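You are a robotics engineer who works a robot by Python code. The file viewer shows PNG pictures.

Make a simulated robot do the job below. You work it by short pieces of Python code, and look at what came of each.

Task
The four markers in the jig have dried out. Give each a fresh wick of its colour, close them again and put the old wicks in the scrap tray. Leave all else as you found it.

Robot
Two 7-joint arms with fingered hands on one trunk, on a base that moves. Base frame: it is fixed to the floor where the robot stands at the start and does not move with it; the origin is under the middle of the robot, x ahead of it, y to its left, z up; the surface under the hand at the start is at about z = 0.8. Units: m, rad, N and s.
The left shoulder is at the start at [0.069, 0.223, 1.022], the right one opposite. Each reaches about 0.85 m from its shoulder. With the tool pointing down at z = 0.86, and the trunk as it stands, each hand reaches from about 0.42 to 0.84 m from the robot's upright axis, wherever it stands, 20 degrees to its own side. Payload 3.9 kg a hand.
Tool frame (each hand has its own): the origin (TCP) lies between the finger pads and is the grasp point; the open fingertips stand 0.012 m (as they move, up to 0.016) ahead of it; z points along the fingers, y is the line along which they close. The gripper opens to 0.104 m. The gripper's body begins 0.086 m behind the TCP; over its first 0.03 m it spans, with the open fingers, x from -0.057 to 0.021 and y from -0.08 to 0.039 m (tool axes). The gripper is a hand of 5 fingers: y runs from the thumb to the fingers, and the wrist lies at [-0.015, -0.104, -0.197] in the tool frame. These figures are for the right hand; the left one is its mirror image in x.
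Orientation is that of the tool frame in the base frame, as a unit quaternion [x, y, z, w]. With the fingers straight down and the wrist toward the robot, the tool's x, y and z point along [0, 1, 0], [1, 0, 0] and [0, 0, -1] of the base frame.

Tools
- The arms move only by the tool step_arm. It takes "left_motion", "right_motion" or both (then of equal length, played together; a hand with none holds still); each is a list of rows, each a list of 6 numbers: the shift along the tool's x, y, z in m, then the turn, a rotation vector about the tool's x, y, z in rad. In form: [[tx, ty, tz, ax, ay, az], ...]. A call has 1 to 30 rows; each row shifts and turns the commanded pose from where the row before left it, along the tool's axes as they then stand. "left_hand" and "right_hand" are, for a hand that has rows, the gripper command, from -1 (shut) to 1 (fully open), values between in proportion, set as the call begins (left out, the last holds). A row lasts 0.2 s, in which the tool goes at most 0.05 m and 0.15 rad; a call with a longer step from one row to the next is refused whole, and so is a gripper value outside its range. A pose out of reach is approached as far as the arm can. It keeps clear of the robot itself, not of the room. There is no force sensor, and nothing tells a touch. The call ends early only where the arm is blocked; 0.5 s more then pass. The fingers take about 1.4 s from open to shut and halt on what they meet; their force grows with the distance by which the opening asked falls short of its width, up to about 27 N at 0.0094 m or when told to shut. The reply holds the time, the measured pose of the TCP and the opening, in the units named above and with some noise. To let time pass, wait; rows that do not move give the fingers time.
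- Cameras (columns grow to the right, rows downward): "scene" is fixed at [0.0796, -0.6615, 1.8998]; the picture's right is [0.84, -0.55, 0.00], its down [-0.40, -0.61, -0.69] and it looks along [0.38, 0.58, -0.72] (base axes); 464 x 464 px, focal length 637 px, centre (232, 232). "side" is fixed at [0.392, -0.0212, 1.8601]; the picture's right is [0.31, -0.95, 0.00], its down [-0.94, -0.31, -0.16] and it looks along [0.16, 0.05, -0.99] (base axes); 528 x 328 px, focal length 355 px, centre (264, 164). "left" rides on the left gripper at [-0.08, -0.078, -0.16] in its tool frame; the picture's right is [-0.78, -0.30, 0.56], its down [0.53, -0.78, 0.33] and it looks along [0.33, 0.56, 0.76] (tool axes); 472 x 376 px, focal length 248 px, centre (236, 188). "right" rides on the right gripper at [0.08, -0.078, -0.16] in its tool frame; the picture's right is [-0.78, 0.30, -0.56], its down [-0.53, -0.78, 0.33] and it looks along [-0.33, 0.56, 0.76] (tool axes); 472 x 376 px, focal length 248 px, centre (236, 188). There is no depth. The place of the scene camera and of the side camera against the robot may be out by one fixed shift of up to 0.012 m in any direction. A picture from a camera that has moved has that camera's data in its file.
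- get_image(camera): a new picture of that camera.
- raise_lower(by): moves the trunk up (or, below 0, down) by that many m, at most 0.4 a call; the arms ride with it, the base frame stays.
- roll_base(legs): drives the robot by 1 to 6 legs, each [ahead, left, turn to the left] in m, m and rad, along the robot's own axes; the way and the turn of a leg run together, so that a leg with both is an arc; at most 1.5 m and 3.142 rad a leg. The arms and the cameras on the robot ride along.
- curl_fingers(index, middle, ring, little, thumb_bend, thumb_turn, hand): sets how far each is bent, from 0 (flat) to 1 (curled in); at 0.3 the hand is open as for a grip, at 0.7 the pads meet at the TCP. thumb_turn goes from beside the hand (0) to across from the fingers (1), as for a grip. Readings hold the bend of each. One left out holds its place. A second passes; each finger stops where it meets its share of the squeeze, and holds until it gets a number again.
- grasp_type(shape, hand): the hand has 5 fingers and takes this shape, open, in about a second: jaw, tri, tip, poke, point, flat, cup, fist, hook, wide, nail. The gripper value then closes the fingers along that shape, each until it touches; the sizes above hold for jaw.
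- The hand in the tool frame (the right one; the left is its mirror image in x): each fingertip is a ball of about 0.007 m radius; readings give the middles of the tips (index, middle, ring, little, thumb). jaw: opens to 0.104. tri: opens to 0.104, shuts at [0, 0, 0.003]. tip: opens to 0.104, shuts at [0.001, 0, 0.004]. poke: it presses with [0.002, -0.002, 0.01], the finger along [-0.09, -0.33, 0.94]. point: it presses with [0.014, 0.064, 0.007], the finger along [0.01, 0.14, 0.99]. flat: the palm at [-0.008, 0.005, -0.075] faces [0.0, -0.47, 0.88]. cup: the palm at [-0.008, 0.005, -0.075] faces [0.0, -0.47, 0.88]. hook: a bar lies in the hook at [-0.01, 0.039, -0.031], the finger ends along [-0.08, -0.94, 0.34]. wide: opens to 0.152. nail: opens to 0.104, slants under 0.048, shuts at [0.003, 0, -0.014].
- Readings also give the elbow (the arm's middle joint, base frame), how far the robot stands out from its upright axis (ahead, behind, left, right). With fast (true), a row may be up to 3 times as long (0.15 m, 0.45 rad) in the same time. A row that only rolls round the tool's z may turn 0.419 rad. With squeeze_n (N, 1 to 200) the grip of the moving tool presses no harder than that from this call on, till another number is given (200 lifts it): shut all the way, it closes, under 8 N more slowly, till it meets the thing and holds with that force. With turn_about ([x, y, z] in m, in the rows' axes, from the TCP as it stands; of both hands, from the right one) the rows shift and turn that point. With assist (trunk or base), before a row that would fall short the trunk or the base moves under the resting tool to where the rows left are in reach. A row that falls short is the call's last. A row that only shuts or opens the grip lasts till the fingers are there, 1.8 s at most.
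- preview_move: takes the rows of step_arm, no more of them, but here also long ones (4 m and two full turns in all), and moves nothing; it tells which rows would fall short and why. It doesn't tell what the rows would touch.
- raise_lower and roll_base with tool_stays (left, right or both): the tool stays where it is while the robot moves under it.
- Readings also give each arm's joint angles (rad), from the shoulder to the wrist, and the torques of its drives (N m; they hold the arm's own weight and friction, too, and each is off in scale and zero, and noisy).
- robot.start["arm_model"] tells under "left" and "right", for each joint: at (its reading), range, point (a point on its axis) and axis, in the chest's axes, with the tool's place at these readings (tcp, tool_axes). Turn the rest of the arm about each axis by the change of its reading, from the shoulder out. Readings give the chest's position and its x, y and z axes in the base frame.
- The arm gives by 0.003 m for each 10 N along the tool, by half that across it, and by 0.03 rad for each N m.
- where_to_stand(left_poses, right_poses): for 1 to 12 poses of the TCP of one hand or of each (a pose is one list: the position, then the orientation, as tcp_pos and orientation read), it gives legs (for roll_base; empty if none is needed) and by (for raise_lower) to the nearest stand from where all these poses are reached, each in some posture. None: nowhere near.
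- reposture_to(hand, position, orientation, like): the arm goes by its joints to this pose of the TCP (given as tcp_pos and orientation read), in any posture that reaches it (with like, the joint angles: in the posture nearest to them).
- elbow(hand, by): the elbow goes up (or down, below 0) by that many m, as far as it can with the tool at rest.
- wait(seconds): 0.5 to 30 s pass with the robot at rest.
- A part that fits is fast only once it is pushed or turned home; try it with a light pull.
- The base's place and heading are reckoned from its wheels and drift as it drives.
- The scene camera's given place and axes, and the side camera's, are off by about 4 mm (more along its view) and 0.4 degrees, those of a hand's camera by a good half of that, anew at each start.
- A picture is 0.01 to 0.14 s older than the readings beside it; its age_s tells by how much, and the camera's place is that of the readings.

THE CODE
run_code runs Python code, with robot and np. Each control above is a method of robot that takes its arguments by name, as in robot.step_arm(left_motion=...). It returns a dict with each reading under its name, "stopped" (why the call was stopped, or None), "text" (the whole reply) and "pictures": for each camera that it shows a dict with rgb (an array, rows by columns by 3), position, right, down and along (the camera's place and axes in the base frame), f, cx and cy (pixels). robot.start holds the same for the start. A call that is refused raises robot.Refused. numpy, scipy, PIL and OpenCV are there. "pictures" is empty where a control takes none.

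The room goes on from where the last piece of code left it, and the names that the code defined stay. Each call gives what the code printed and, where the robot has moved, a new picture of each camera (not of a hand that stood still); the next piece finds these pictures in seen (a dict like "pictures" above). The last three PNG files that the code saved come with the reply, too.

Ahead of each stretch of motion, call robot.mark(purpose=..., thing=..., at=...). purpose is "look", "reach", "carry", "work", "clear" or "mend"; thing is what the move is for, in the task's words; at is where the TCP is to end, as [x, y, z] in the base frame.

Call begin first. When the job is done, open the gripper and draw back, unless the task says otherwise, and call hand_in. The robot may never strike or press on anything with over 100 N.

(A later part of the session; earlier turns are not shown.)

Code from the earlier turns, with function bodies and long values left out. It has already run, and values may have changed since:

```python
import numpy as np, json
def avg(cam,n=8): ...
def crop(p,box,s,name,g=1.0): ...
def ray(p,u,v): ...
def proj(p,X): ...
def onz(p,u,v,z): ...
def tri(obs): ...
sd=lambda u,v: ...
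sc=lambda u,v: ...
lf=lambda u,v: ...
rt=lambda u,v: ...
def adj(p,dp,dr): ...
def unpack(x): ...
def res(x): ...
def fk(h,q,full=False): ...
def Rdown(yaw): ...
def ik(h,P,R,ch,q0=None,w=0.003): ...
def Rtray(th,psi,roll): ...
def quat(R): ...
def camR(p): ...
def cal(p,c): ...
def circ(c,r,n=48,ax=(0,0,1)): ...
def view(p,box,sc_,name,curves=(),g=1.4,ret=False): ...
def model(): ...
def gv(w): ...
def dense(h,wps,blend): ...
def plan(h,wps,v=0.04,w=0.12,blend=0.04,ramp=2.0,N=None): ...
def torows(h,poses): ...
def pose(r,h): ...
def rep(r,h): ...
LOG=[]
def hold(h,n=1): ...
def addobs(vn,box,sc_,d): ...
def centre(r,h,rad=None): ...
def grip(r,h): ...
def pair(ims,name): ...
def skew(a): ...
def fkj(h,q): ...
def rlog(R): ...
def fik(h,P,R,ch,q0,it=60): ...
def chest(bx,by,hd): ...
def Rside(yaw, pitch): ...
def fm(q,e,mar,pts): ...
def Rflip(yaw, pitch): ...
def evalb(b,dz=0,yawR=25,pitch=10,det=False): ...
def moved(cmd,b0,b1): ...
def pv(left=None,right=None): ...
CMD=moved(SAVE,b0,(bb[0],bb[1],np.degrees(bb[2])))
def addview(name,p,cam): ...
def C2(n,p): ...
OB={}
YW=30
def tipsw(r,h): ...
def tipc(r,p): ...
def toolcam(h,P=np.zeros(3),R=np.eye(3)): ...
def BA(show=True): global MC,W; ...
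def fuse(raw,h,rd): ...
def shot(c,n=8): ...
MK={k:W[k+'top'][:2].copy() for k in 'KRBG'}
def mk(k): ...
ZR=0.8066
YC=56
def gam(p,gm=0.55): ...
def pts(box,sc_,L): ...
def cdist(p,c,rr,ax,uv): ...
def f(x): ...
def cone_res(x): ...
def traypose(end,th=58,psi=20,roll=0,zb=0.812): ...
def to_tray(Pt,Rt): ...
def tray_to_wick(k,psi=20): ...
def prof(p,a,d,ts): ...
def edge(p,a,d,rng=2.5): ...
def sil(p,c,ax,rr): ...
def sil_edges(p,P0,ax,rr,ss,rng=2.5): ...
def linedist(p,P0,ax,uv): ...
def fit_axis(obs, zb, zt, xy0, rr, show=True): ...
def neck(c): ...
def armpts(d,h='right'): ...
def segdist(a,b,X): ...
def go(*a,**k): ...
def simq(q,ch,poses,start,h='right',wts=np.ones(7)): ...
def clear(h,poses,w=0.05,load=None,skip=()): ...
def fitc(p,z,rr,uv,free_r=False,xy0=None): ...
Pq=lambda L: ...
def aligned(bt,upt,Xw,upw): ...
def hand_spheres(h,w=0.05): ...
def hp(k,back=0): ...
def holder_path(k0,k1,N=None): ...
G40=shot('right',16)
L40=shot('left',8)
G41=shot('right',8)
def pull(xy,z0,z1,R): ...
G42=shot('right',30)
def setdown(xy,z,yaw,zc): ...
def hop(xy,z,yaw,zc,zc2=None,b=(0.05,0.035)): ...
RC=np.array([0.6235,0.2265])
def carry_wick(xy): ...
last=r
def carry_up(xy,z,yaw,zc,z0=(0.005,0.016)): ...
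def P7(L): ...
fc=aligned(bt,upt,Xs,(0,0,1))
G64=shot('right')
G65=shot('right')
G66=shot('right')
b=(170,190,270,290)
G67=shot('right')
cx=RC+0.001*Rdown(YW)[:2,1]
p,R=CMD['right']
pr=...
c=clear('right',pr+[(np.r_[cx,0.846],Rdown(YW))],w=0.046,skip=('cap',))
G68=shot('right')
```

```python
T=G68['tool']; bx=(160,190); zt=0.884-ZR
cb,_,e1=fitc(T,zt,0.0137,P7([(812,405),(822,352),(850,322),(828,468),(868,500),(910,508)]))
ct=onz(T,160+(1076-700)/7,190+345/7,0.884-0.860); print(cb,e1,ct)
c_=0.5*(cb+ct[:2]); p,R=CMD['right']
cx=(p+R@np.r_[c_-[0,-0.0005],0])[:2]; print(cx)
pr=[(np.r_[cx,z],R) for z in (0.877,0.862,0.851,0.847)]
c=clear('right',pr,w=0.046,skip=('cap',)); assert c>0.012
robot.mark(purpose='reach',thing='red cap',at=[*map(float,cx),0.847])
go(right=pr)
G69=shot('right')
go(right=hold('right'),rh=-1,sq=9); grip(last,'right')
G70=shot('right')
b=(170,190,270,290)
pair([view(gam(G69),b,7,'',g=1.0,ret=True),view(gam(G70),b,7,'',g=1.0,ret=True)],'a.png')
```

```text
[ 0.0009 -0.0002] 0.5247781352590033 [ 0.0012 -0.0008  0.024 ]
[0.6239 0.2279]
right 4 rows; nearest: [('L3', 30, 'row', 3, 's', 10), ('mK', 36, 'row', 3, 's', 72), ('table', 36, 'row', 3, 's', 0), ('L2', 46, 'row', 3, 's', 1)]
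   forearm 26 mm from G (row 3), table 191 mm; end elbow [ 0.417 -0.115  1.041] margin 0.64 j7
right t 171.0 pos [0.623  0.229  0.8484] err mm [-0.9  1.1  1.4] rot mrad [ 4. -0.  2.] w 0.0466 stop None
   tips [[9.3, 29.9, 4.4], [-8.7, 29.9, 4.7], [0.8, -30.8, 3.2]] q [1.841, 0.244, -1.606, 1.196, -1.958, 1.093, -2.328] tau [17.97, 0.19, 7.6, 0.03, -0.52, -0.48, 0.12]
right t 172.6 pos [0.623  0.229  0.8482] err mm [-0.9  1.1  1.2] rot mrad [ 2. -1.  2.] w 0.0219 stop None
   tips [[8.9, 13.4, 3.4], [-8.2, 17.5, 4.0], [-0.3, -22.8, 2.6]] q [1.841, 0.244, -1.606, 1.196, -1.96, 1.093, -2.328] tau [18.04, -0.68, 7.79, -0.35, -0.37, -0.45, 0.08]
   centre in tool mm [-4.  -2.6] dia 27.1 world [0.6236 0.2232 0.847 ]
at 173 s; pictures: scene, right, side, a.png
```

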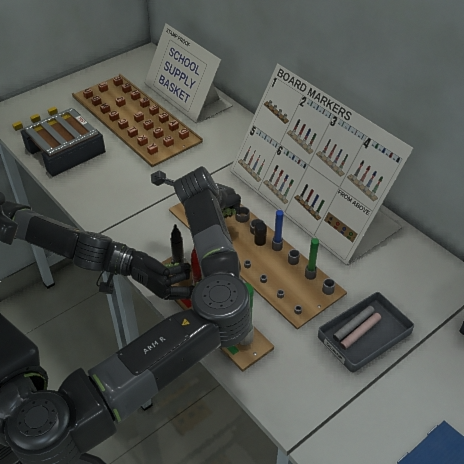

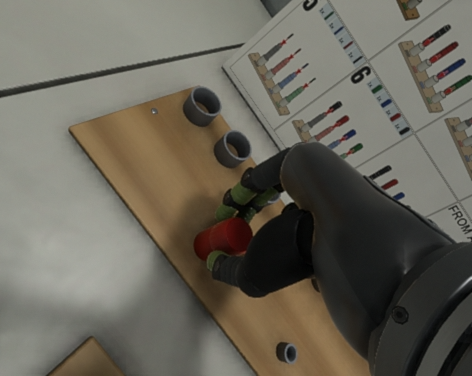

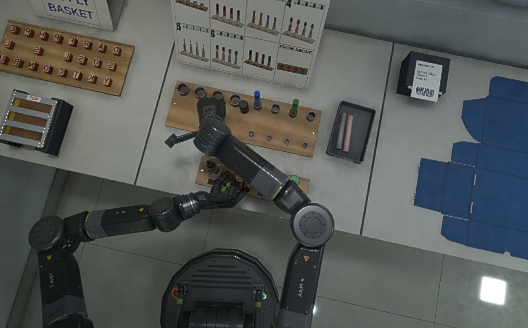

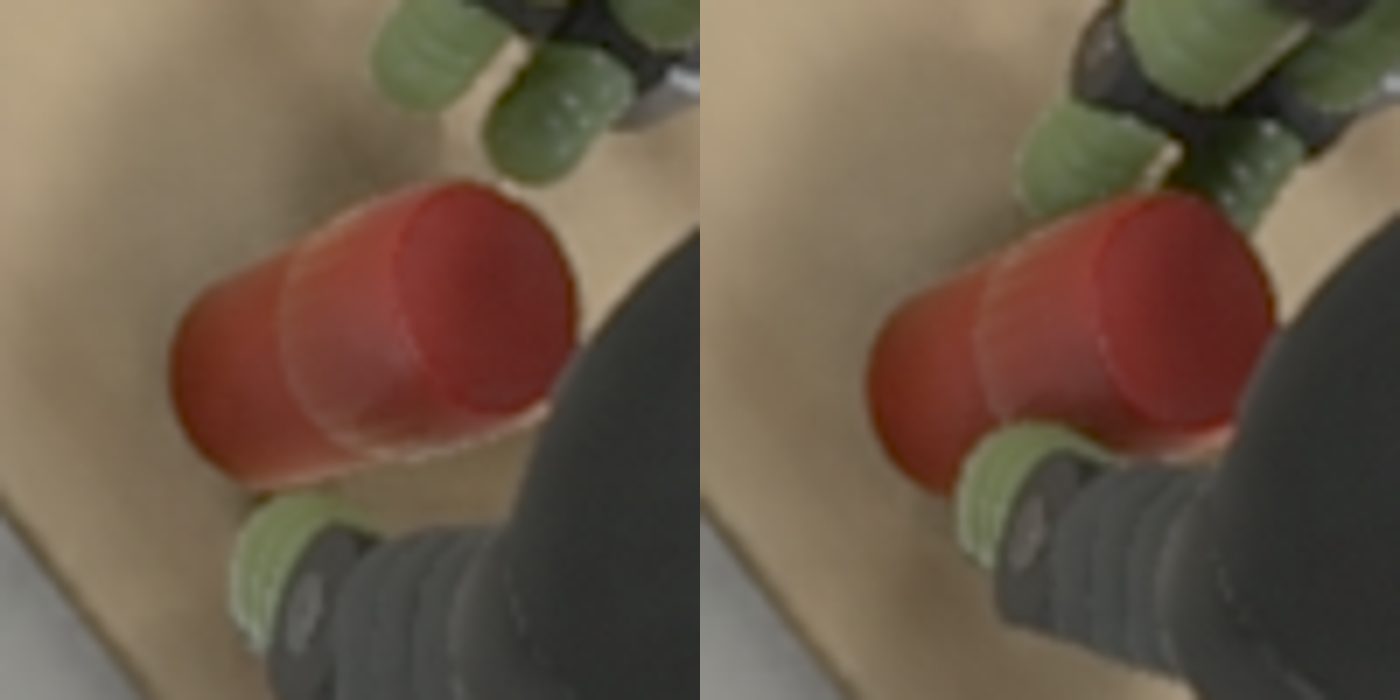

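```python
OB.pop('cap')
BX=np.array([0.4975,0.0965])-Rdown(YW)[:2,:2]@np.array([-0.002,-0.002])
pr=carry_up(BX,1.013,YW,1.035)
c=clear('right',pr,w=0.03,load=(.042,.0137)); assert c>0.012
robot.mark(purpose='carry',thing='red cap',at=[*map(float,BX),0.959])
go(right=pr); grip(last,'right')
G71=shot('right'); S71=shot('scene')
b=(160,190,260,290)
pair([view(gam(G70),b,7,'',g=1.0,ret=True),view(gam(G71),b,7,'',g=1.0,ret=True)],'a.png')
view(gam(S71),(173,205,223,285),10,'b.png',g=1.0)
```

```text
right 13 rows; nearest: [('table', 1, 'row', 0, 's', 91), ('mR', 1, 'row', 12, 's', 91), ('L3', 37, 'row', 0, 's', 10), ('mK', 38, 'row', 0, 's', 72)]
   forearm 30 mm from G (row 0), table 194 mm; end elbow [ 0.383 -0.254  1.123] margin 0.51 j7
right t 175.7 pos [0.4975 0.1006 1.0118] err mm [-0.7  1.4 -1.2] rot mrad [ 3. -2. -0.] w 0.0192 stop None
   tips [[7.8, 13.8, 3.6], [-8.6, 15.6, 4.3], [-0.3, -21.4, 2.8]] q [2.173, 0.653, -1.45, 1.838, -1.705, 1.457, -2.175] tau [13.52, -1.65, 7.63, -1.81, -0.5, -0.29, 0.18]
   centre in tool mm [-2.3 -2.4] dia 24.2 world [0.4973 0.0961 1.013 ]
at 176 s; pictures: scene, right, side, a.png, b.png
```

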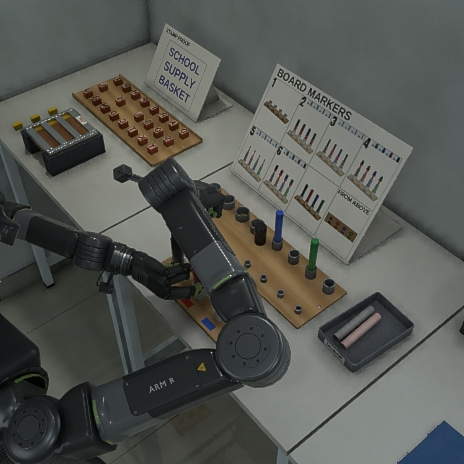

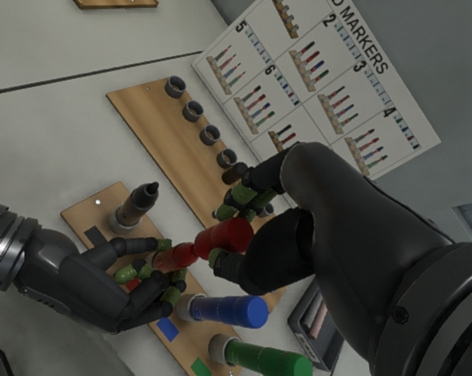

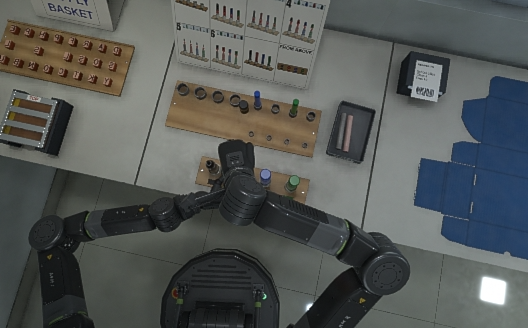

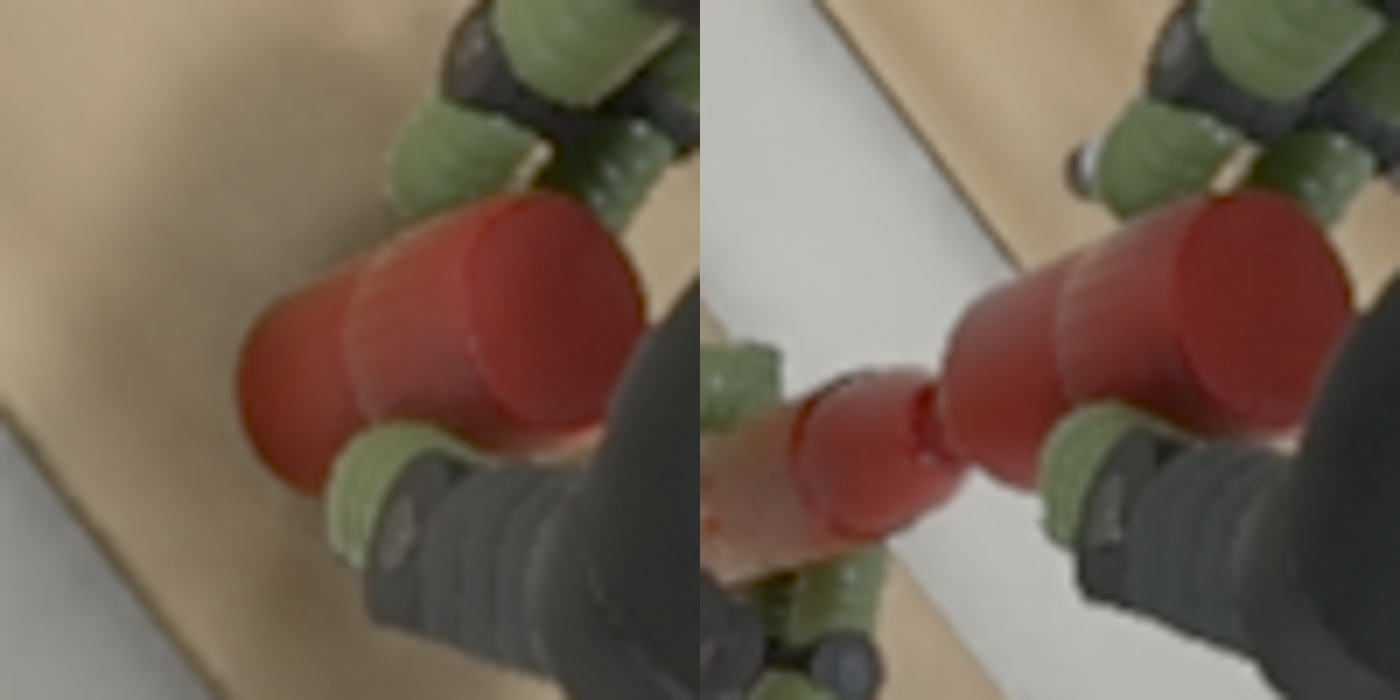

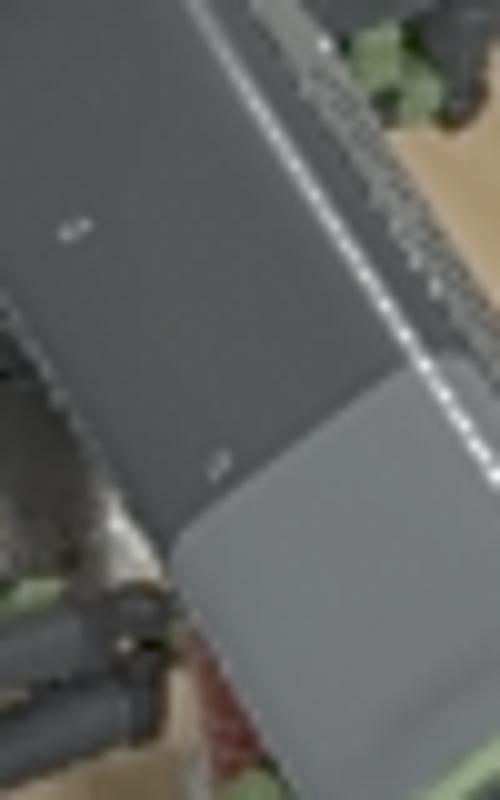

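```python
T=G71['tool']; bx=(160,190); zl=1.0118-0.9175
cb,_,e1=fitc(T,0.0416,0.0137,P7([(942,385),(950,340),(975,305),(955,435),(985,470),(1025,490)]))
ct=onz(T,160+(1266-700)/7,190+311/7,0.0416-0.0535)
le,_,e2=fitc(T,zl,0.0122,P7([(795,455),(805,410),(835,380),(870,370),(808,508),(838,535),(875,540)]))
to,_,e3=fitc(T,1.0118-0.948,0.0061,P7([(912,425),(920,395),(935,385),(922,456),(945,466)]))
print(cb,ct,le,to,e1,e2,e3)
cv=[circ([*cb,0.0416],0.0137),circ(ct,0.012),circ([*le,zl],0.0122),circ([*to,1.0118-0.948],0.0061)]
view(gam(T),(160,205,260,280),12,'a.png',g=1.0,curves=cv)
p,R=CMD['right']; print(p+R@np.r_[le,zl],p+R@np.r_[to,zl], p+R@np.r_[cb,0.0416])
```

```text
[-0.0036 -0.0005] [-0.0025 -0.0019 -0.0119] [-0.0035 -0.0032] [-0.0027 -0.0032] 0.31143949493570394 0.5063460373891306 0.32266996868541525
[0.4972 0.0946 0.9187] [0.4968 0.0953 0.9187] [0.4996 0.0959 0.9714]
at 176 s; pictures: a.png
```

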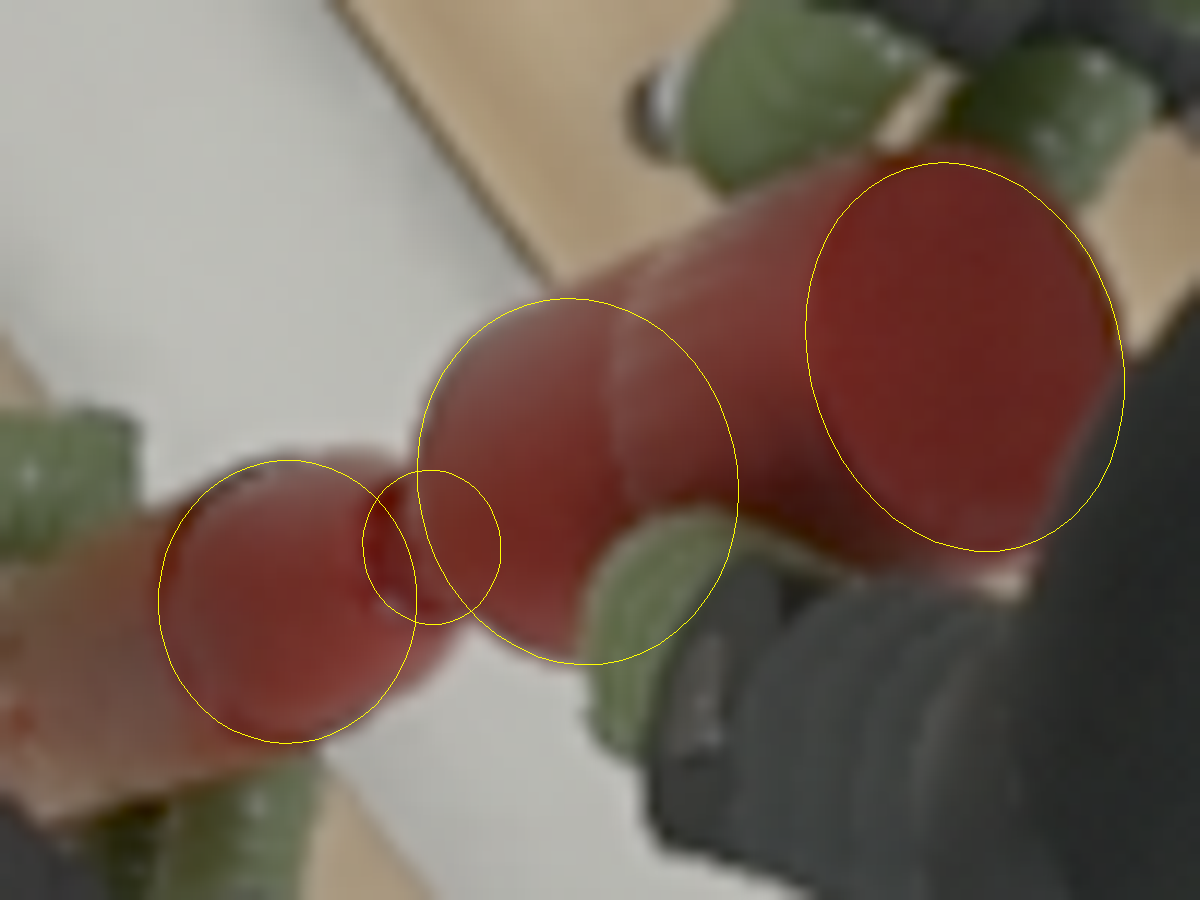

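```python
fc=aligned((-0.0032,-0.0009,0.0416),(0.0007,-0.0007,-0.0535),np.array([0.4972,0.0950,0.9187]),(0,0,1))
pr=[fc(z) for z in (0.968,0.957,0.944,0.933,0.926,0.9235)]
c=clear('right',pr,w=0.03,skip=('mR',)); assert c>0.012
go(right=pr)
G72=shot('right')
b=(160,190,260,290)
pair([view(gam(G71),b,7,'',g=1.0,ret=True),view(gam(G72),b,7,'',g=1.0,ret=True)],'a.png')
```

```text
right 6 rows; nearest: [('mB', 34, 'row', 5, 's', 59), ('mK', 42, 'row', 5, 's', 1), ('mG', 96, 'row', 5, 's', 59), ('sockR', 105, 'row', 5, 's', 10)]
   forearm 158 mm from G (row 5), table 261 mm; end elbow [ 0.385 -0.261  1.106] margin 0.55 j6
right t 177.4 pos [0.4963 0.0983 0.9635] err mm [-0.8  0.3 -1.6] rot mrad [-3.  2.  0.] w 0.0189 stop None
   tips [[7.8, 13.8, 3.6], [-8.6, 15.6, 4.3], [-0.3, -21.4, 2.8]] q [2.087, 0.688, -1.487, 1.913, -1.777, 1.4, -2.124] tau [12.69, -1.29, 7.42, -1.64, -0.58, -0.37, 0.1]
at 177 s; pictures: scene, right, side, a.png
```

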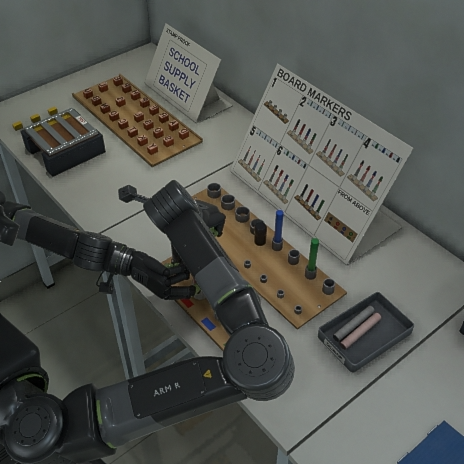

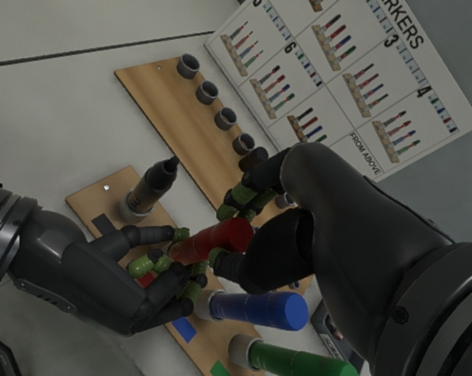

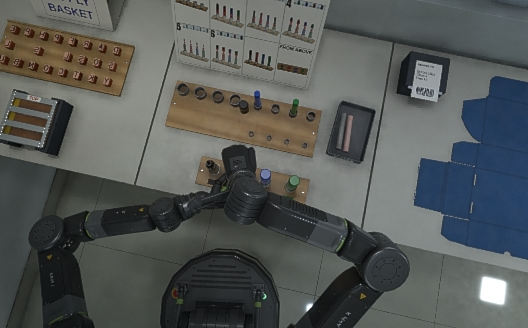

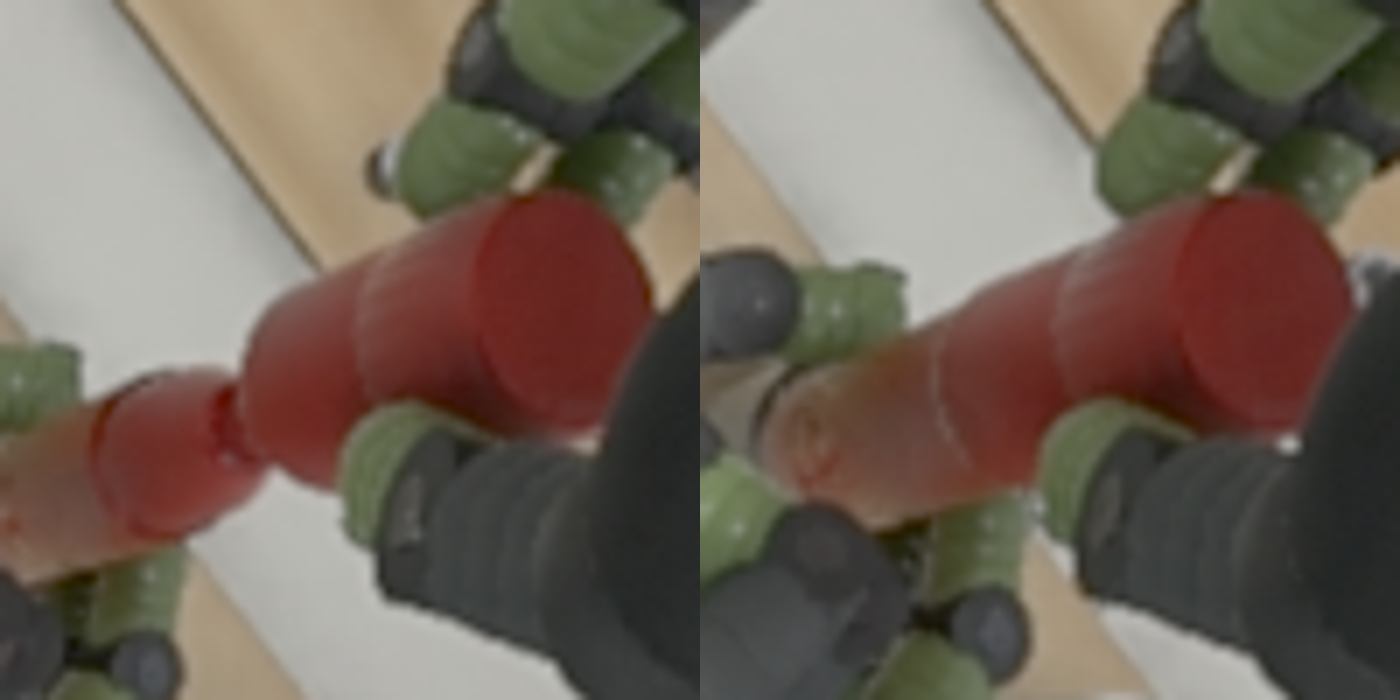

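```python
robot.mark(purpose='work',thing='red cap',at=[float(x) for x in fc(0.9175)[0]])
go(right=[fc(z) for z in (0.922,0.9195,0.917,0.9145,0.9128)],rh=-1,sq=20)
G73=shot('right'); L73=shot('left')
b=(160,190,260,290)
pair([view(gam(G72),b,7,'',g=1.0,ret=True),view(gam(G73),b,7,'',g=1.0,ret=True)],'a.png')
view(gam(L73),(0,0,472,376),2,'b.png',g=1.0,curves=[circ([0.4972,0.095,0.9175],0.0132),circ([0.4972,0.095,0.971],0.012)])
```

```text
right t 178.7 pos [0.4965 0.1001 0.9592] err mm [-0.6  2.1  4.8] rot mrad [ 6. -8.  3.] w 0.0172 stop None
   tips [[9.0, 10.6, 5.1], [-9.9, 14.6, 2.4], [-0.6, -18.4, 3.3]] q [2.075, 0.689, -1.491, 1.922, -1.798, 1.386, -2.115] tau [8.8, -2.43, 4.07, -1.34, 0.11, 0.32, -0.01]
at 179 s; pictures: scene, right, side, a.png, b.png
```

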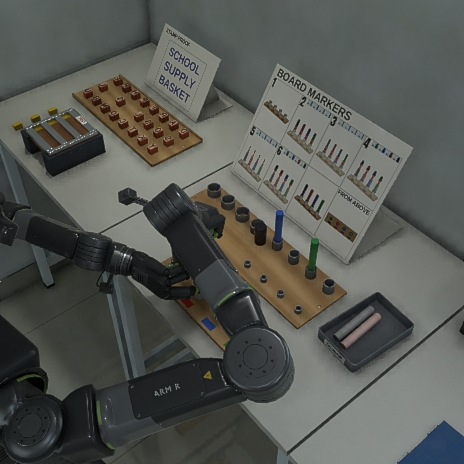

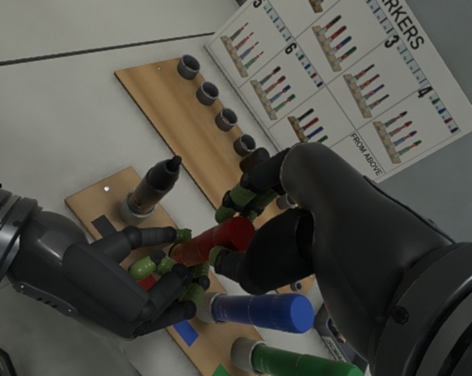

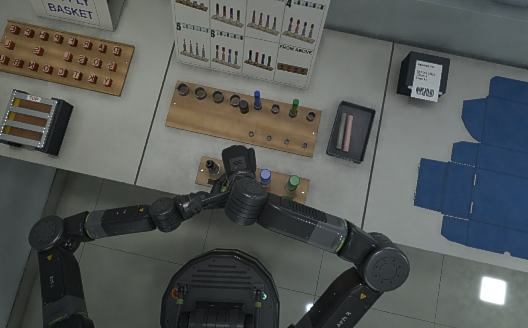

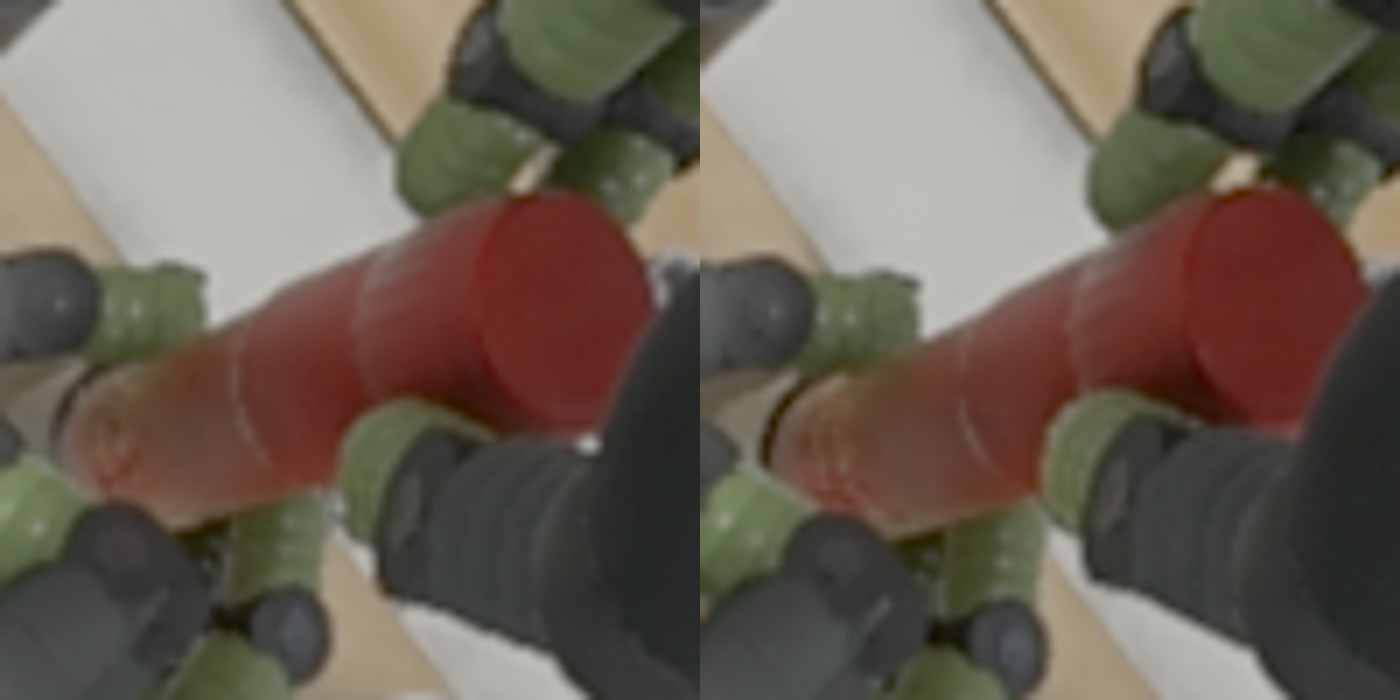

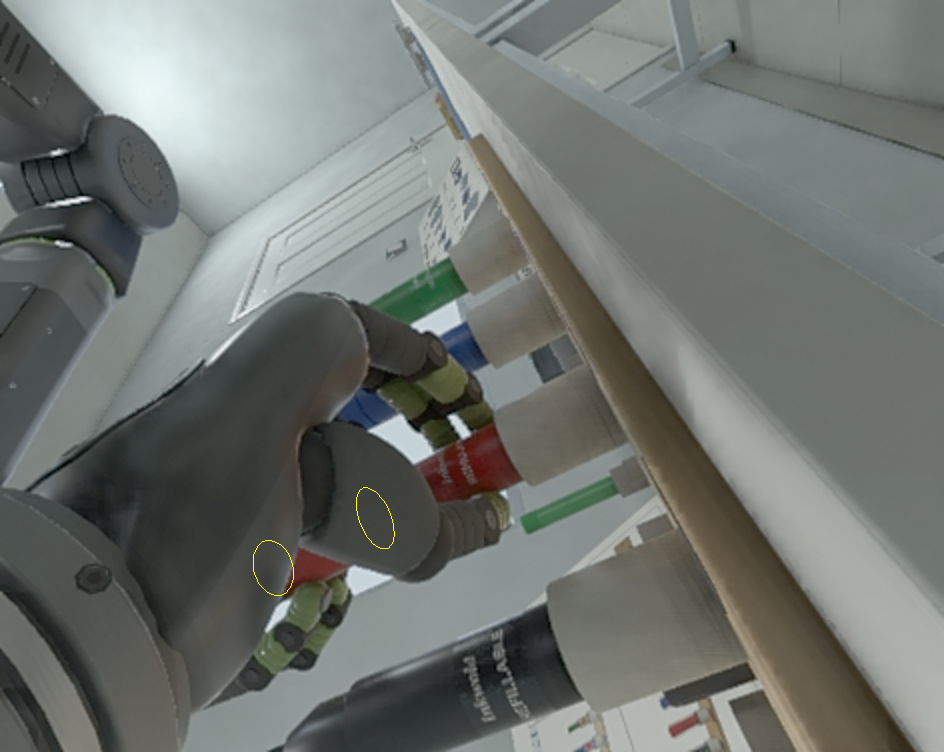

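```python
go(right=[fc(z) for z in (0.918,0.9225)])
G74=shot('right'); rep(last,'left')
b=(160,190,260,290)
pair([view(gam(G73),b,7,'',g=1.0,ret=True),view(gam(G74),b,7,'',g=1.0,ret=True)],'a.png')
pair([view(gam(G40),b,5,'',g=1.0,ret=True),view(gam(G41),b,5,'',g=1.0,ret=True),view(gam(G42),b,5,'',g=1.0,ret=True)],'b.png')
for i,(c,r) in enumerate(LOG):
    if 47<=i<=57: print(i,r['t'],np.round(c['right'][0],4),r['right_tcp_pos'],r['right_width'],r['right_joint torques'],r['left_tcp_pos'],r['left_joint torques'])
```

```text
right t 179.6 pos [0.4945 0.0992 0.962 ] err mm [-2.6  1.2 -2.1] rot mrad [-0. -2. -0.] w 0.0161 stop None
   tips [[9.5, 11.5, 4.2], [-10.1, 16.9, 2.9], [-0.2, -20.0, 3.7]] q [2.084, 0.689, -1.485, 1.922, -1.785, 1.398, -2.119] tau [15.02, -1.09, 8.67, -2.02, -0.81, -0.37, 0.11]
left t 179.6 pos [0.4946 0.0957 0.872 ] err mm [-0.4  0.1  1.1] rot mrad [-6.  4.  5.] w 0.0182 stop None
   tips [[-10.0, 17.0, 3.5], [8.9, 17.2, 3.9], [0.0, -18.7, 2.8]] q [1.319, 0.541, -1.377, 2.002, 0.367, -0.365, -0.632] tau [12.37, 2.61, 6.2, 2.49, -0.19, 0.23, -0.01]
47 95.9 [0.4919 0.1672 0.9315] [0.4915, 0.1669, 0.9312] 0.0184 [15.04, -0.53, 8.2, -1.33, -0.16, -0.48, 0.08] [0.4873, 0.1693, 0.8694] [12.73, 2.39, 6.62, 1.41, -0.07, 0.39, -0.06]
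48 98.7 [0.6384 0.214  0.878 ] [0.639, 0.2135, 0.8797] 0.0455 [18.11, 0.02, 7.43, -0.63, -0.41, -0.59, 0.15] [0.4871, 0.1696, 0.8695] [12.71, 2.4, 6.82, 1.28, -0.16, 0.42, -0.11]
49 99.9 [0.6754 0.1736 0.881 ] [0.6752, 0.1741, 0.8811] 0.0455 [18.67, -0.45, 6.98, -0.84, -0.4, -0.57, 0.22] [0.4872, 0.1695, 0.8695] [12.71, 3.04, 6.84, 1.49, -0.17, 0.4, -0.1]
50 104.3 [0.498  0.0963 0.957 ] [0.4982, 0.0958, 0.9574] 0.0455 [12.48, -2.78, 8.04, -2.36, -0.48, -0.25, 0.06] [0.4952, 0.0955, 0.8723] [13.23, 0.89, 6.64, 2.36, -0.23, 0.59, -0.06]
51 106.8 [0.498  0.0963 0.957 ] [0.4984, 0.0956, 0.9572] 0.0177 [12.41, -2.45, 7.63, -2.32, -0.63, -0.36, 0.23] [0.4954, 0.0954, 0.872] [12.59, 1.46, 6.43, 3.74, -0.17, 0.73, -0.03]
52 108.6 [0.498  0.0963 1.018 ] [0.4968, 0.0981, 1.0187] 0.0174 [13.21, -2.31, 7.62, -2.87, -0.51, -0.25, 0.09] [0.4949, 0.0951, 0.872] [12.68, 1.33, 5.89, 2.64, -0.07, 0.47, -0.02]
53 111.7 [0.626  0.222  0.8445] [0.6265, 0.2238, 0.8451] 0.0162 [18.86, -0.23, 7.59, -1.03, -0.41, -0.31, 0.14] [0.4951, 0.0955, 0.8721] [12.71, 1.95, 5.81, 2.98, -0.07, 0.42, -0.01]
54 113.4 [0.626  0.222  0.8445] [0.6265, 0.2237, 0.8454] 0.0419 [18.53, -0.54, 7.26, -1.31, -0.36, -0.47, 0.07] [0.4951, 0.0954, 0.872] [12.46, 1.83, 6.06, 2.98, -0.12, 0.43, 0.0]
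55 116.4 [0.4974 0.097  0.931 ] [0.4972, 0.0977, 0.9319] 0.0419 [13.52, -2.25, 8.05, -1.37, -0.2, -0.62, 0.12] [0.4942, 0.0954, 0.8717] [12.64, 1.47, 6.15, 2.64, -0.17, 0.39, -0.06]
56 117.6 [0.4965 0.0961 0.931 ] [0.4965, 0.0966, 0.9311] 0.0164 [12.72, -1.81, 7.64, -1.42, -0.22, -0.52, 0.15] [0.4942, 0.0953, 0.8717] [12.86, 2.01, 5.98, 2.49, -0.15, 0.15, -0.04]
57 119.3 [0.4965 0.0961 0.975 ] [0.4968, 0.0974, 0.9766] 0.0104 [12.84, -2.21, 8.23, -1.28, -0.31, -0.72, 0.19] [0.4945, 0.0957, 0.8715] [13.13, 1.86, 5.78, 3.0, -0.04, 0.43, 0.0]
at 180 s; pictures: scene, side, a.png, b.png
```

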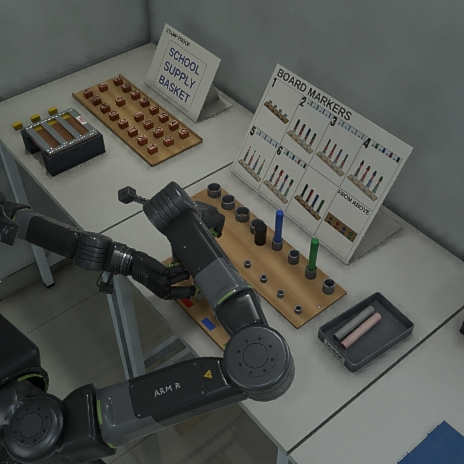

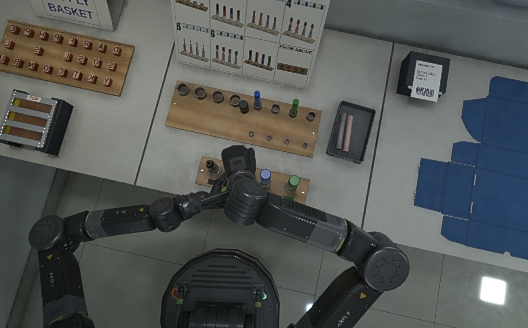

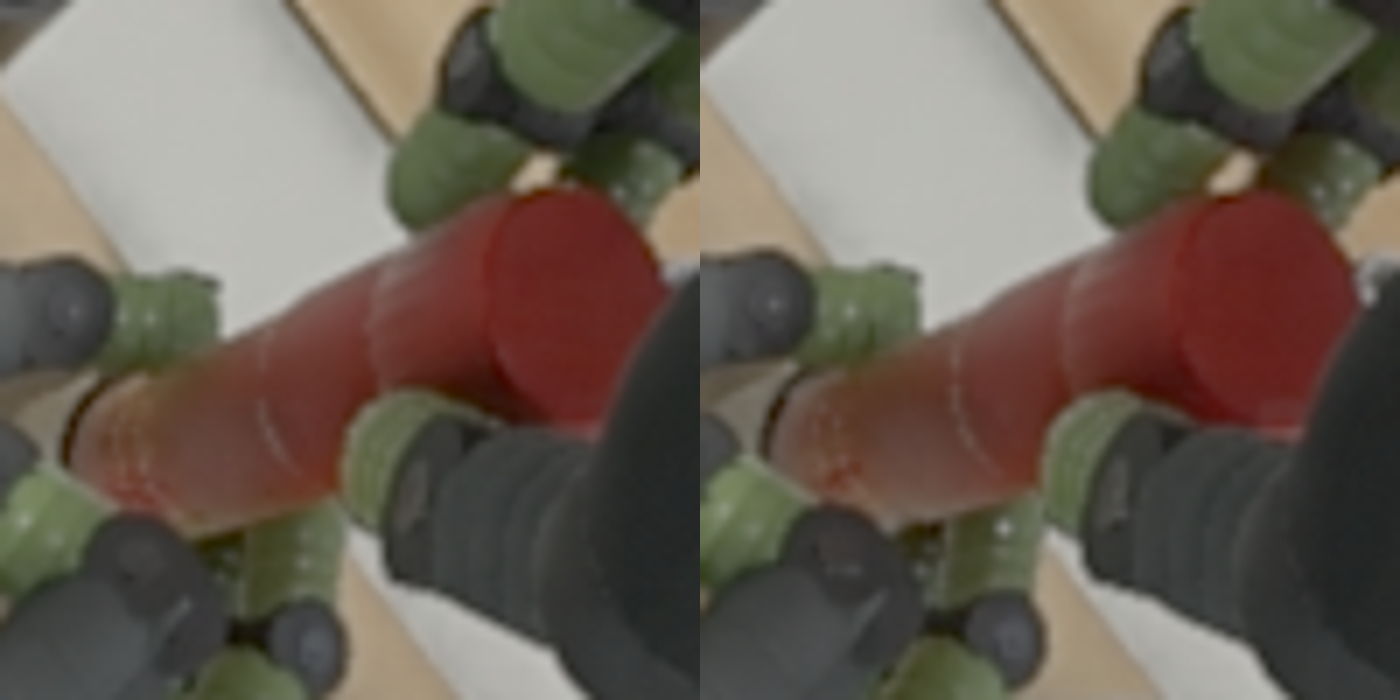

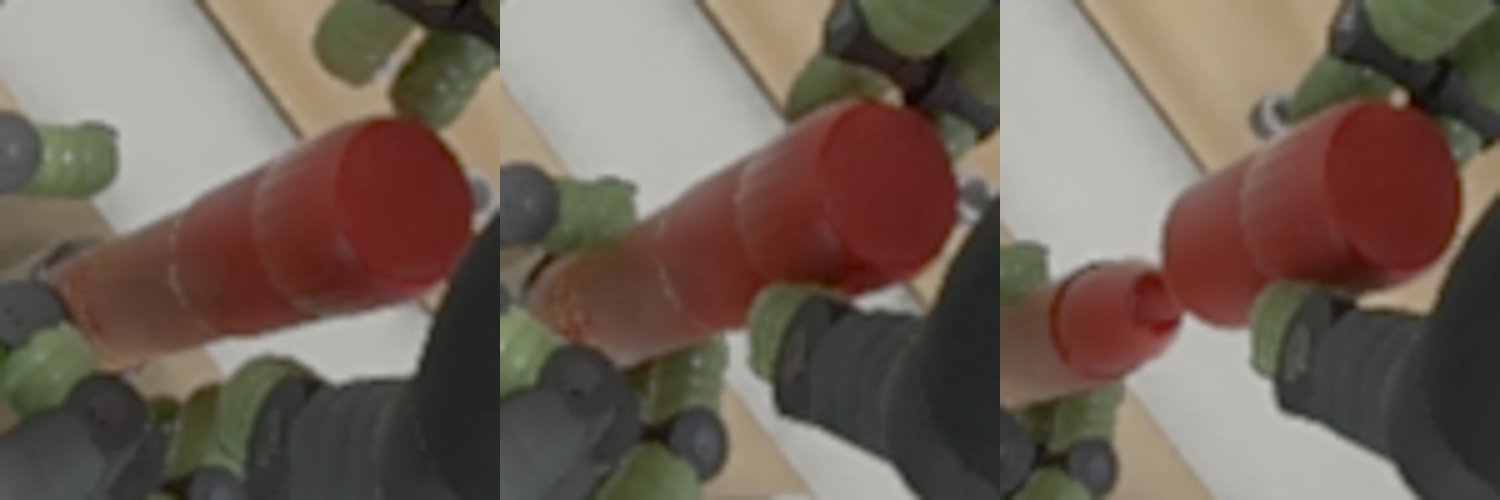

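```python
OB['mR']=(*MK['R'],0.0137,0.971)
sv=CMD['right']; CMD['right']=list(fc(0.9198))
AXc=MK['B']+np.array([0.0004,0.0003])
pr=hold('right',2)+hop(AXc,0.957,YW,1.005,1.005,(0.022,0.022))
CMD['right']=sv
pl=holder_path('R','B')
print(len(pr),len(pl))
N=max(len(pr),len(pl))
clear('right',pr,w=0.046)
clear('left',pl,w=0.043)
go(left=pl,right=pr,prev=True)
```

```text
8 9
right 8 rows; nearest: [('mB', 8, 'row', 6, 's', 20), ('mR', 8, 'row', 0, 's', 20), ('mG', 27, 'row', 7, 's', 59), ('mK', 42, 'row', 0, 's', 1)]
   forearm 154 mm from G (row 0), table 249 mm; end elbow [ 0.355 -0.33   1.084] margin 0.49 j4
left 9 rows; nearest: [('mR', 6, 'row', 8, 's', 24), ('mB', 6, 'row', 8, 's', 20), ('mK', 11, 'row', 0, 's', 24), ('sockR', 11, 'row', 0, 's', 0)]
   forearm 114 mm from K (row 8), table 87 mm; end elbow [0.219 0.439 0.874] margin 0.34 j4
9 rows: every row is in reach
left fingertips at the last pose, as now bent (base frame): [[0.502, 0.004, 0.86], [0.505, 0.003, 0.879], [0.445, 0.037, 0.907], [0.443, 0.04, 0.92], [0.51, 0.038, 0.87]]
right fingertips at the last pose, as now bent (base frame): [[0.509, 0.036, 0.952], [0.522, 0.021, 0.953], [0.512, -0.002, 1.022], [0.517, -0.012, 1.027], [0.486, 0.012, 0.953]]
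at 180 s; pictures: scene, side
```

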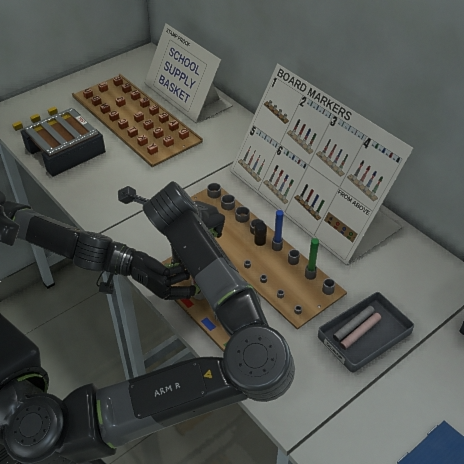

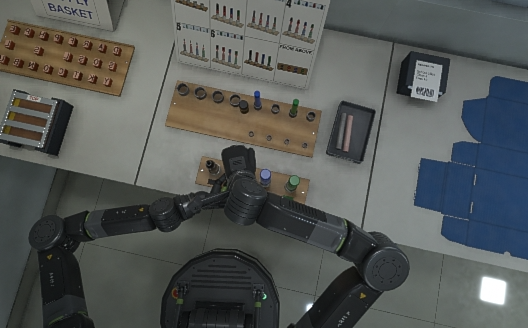

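```python
go(right=[fc(0.920)],quiet=True)
p=CMD['right'][0]
pr=hold('right',2)+plan('right',[((*p[:2],1.005),None),((*AXc,1.005),Rdown(YW)),((*AXc,0.957),None)],blend=[0.022,0.022],N=12)
pl=hold('left')+holder_path('R','B',N=12)
clear('right',pr,w=0.046); clear('left',pl,w=0.043)
robot.mark(purpose='reach',thing='blue marker and its cap',at=[*map(float,AXc),0.957])
go(left=pl,right=pr,lh=gv(0.043),rh=gv(0.046))
G75=shot('right'); L75=shot('left')
b=(160,190,260,290)
pair([view(gam(G40),b,7,'',g=1.0,ret=True),view(gam(G75),b,7,'',g=1.0,ret=True)],'a.png')
b=(130,170,330,376)
pair([view(gam(L40),b,3.5,'',g=1.0,ret=True),view(gam(L75),b,3.5,'',g=1.0,ret=True)],'b.png')
```

```text
right 14 rows; nearest: [('mB', 8, 'row', 11, 's', 20), ('mR', 8, 'row', 0, 's', 20), ('mG', 27, 'row', 13, 's', 59), ('mK', 42, 'row', 0, 's', 1)]
   forearm 154 mm from G (row 0), table 249 mm; end elbow [ 0.355 -0.329  1.085] margin 0.49 j4
left 14 rows; nearest: [('mR', 6, 'row', 13, 's', 24), ('mB', 6, 'row', 13, 's', 20), ('mK', 11, 'row', 0, 's', 24), ('sockR', 11, 'row', 0, 's', 0)]
   forearm 114 mm from K (row 13), table 87 mm; end elbow [0.219 0.439 0.874] margin 0.34 j4
left t 184.9 pos [0.5036 0.0195 0.8713] err mm [ 1.7 -1.2  0.4] rot mrad [-6.  4.  5.] w 0.0424 stop None
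   tips [[-9.3, 29.1, 3.8], [9.4, 28.7, 4.2], [-0.8, -29.6, 2.4]] q [1.269, 0.305, -1.354, 1.899, 0.276, -0.487, -0.621] tau [13.38, 0.2, 6.44, 3.53, -0.35, 0.53, -0.05]
right t 184.9 pos [0.5041 0.0223 0.9561] err mm [-0.9  0.8 -0.9] rot mrad [ 0.  0. -0.] w 0.0456 stop None
   tips [[8.9, 29.9, 4.7], [-9.4, 29.9, 3.6], [0.7, -31.0, 2.8]] q [2.051, 0.922, -1.461, 2.025, -1.773, 1.375, -2.255] tau [11.86, -1.56, 7.9, -1.79, -0.59, -0.49, 0.07]
at 185 s; pictures: scene, right, left, side, a.png, b.png
```

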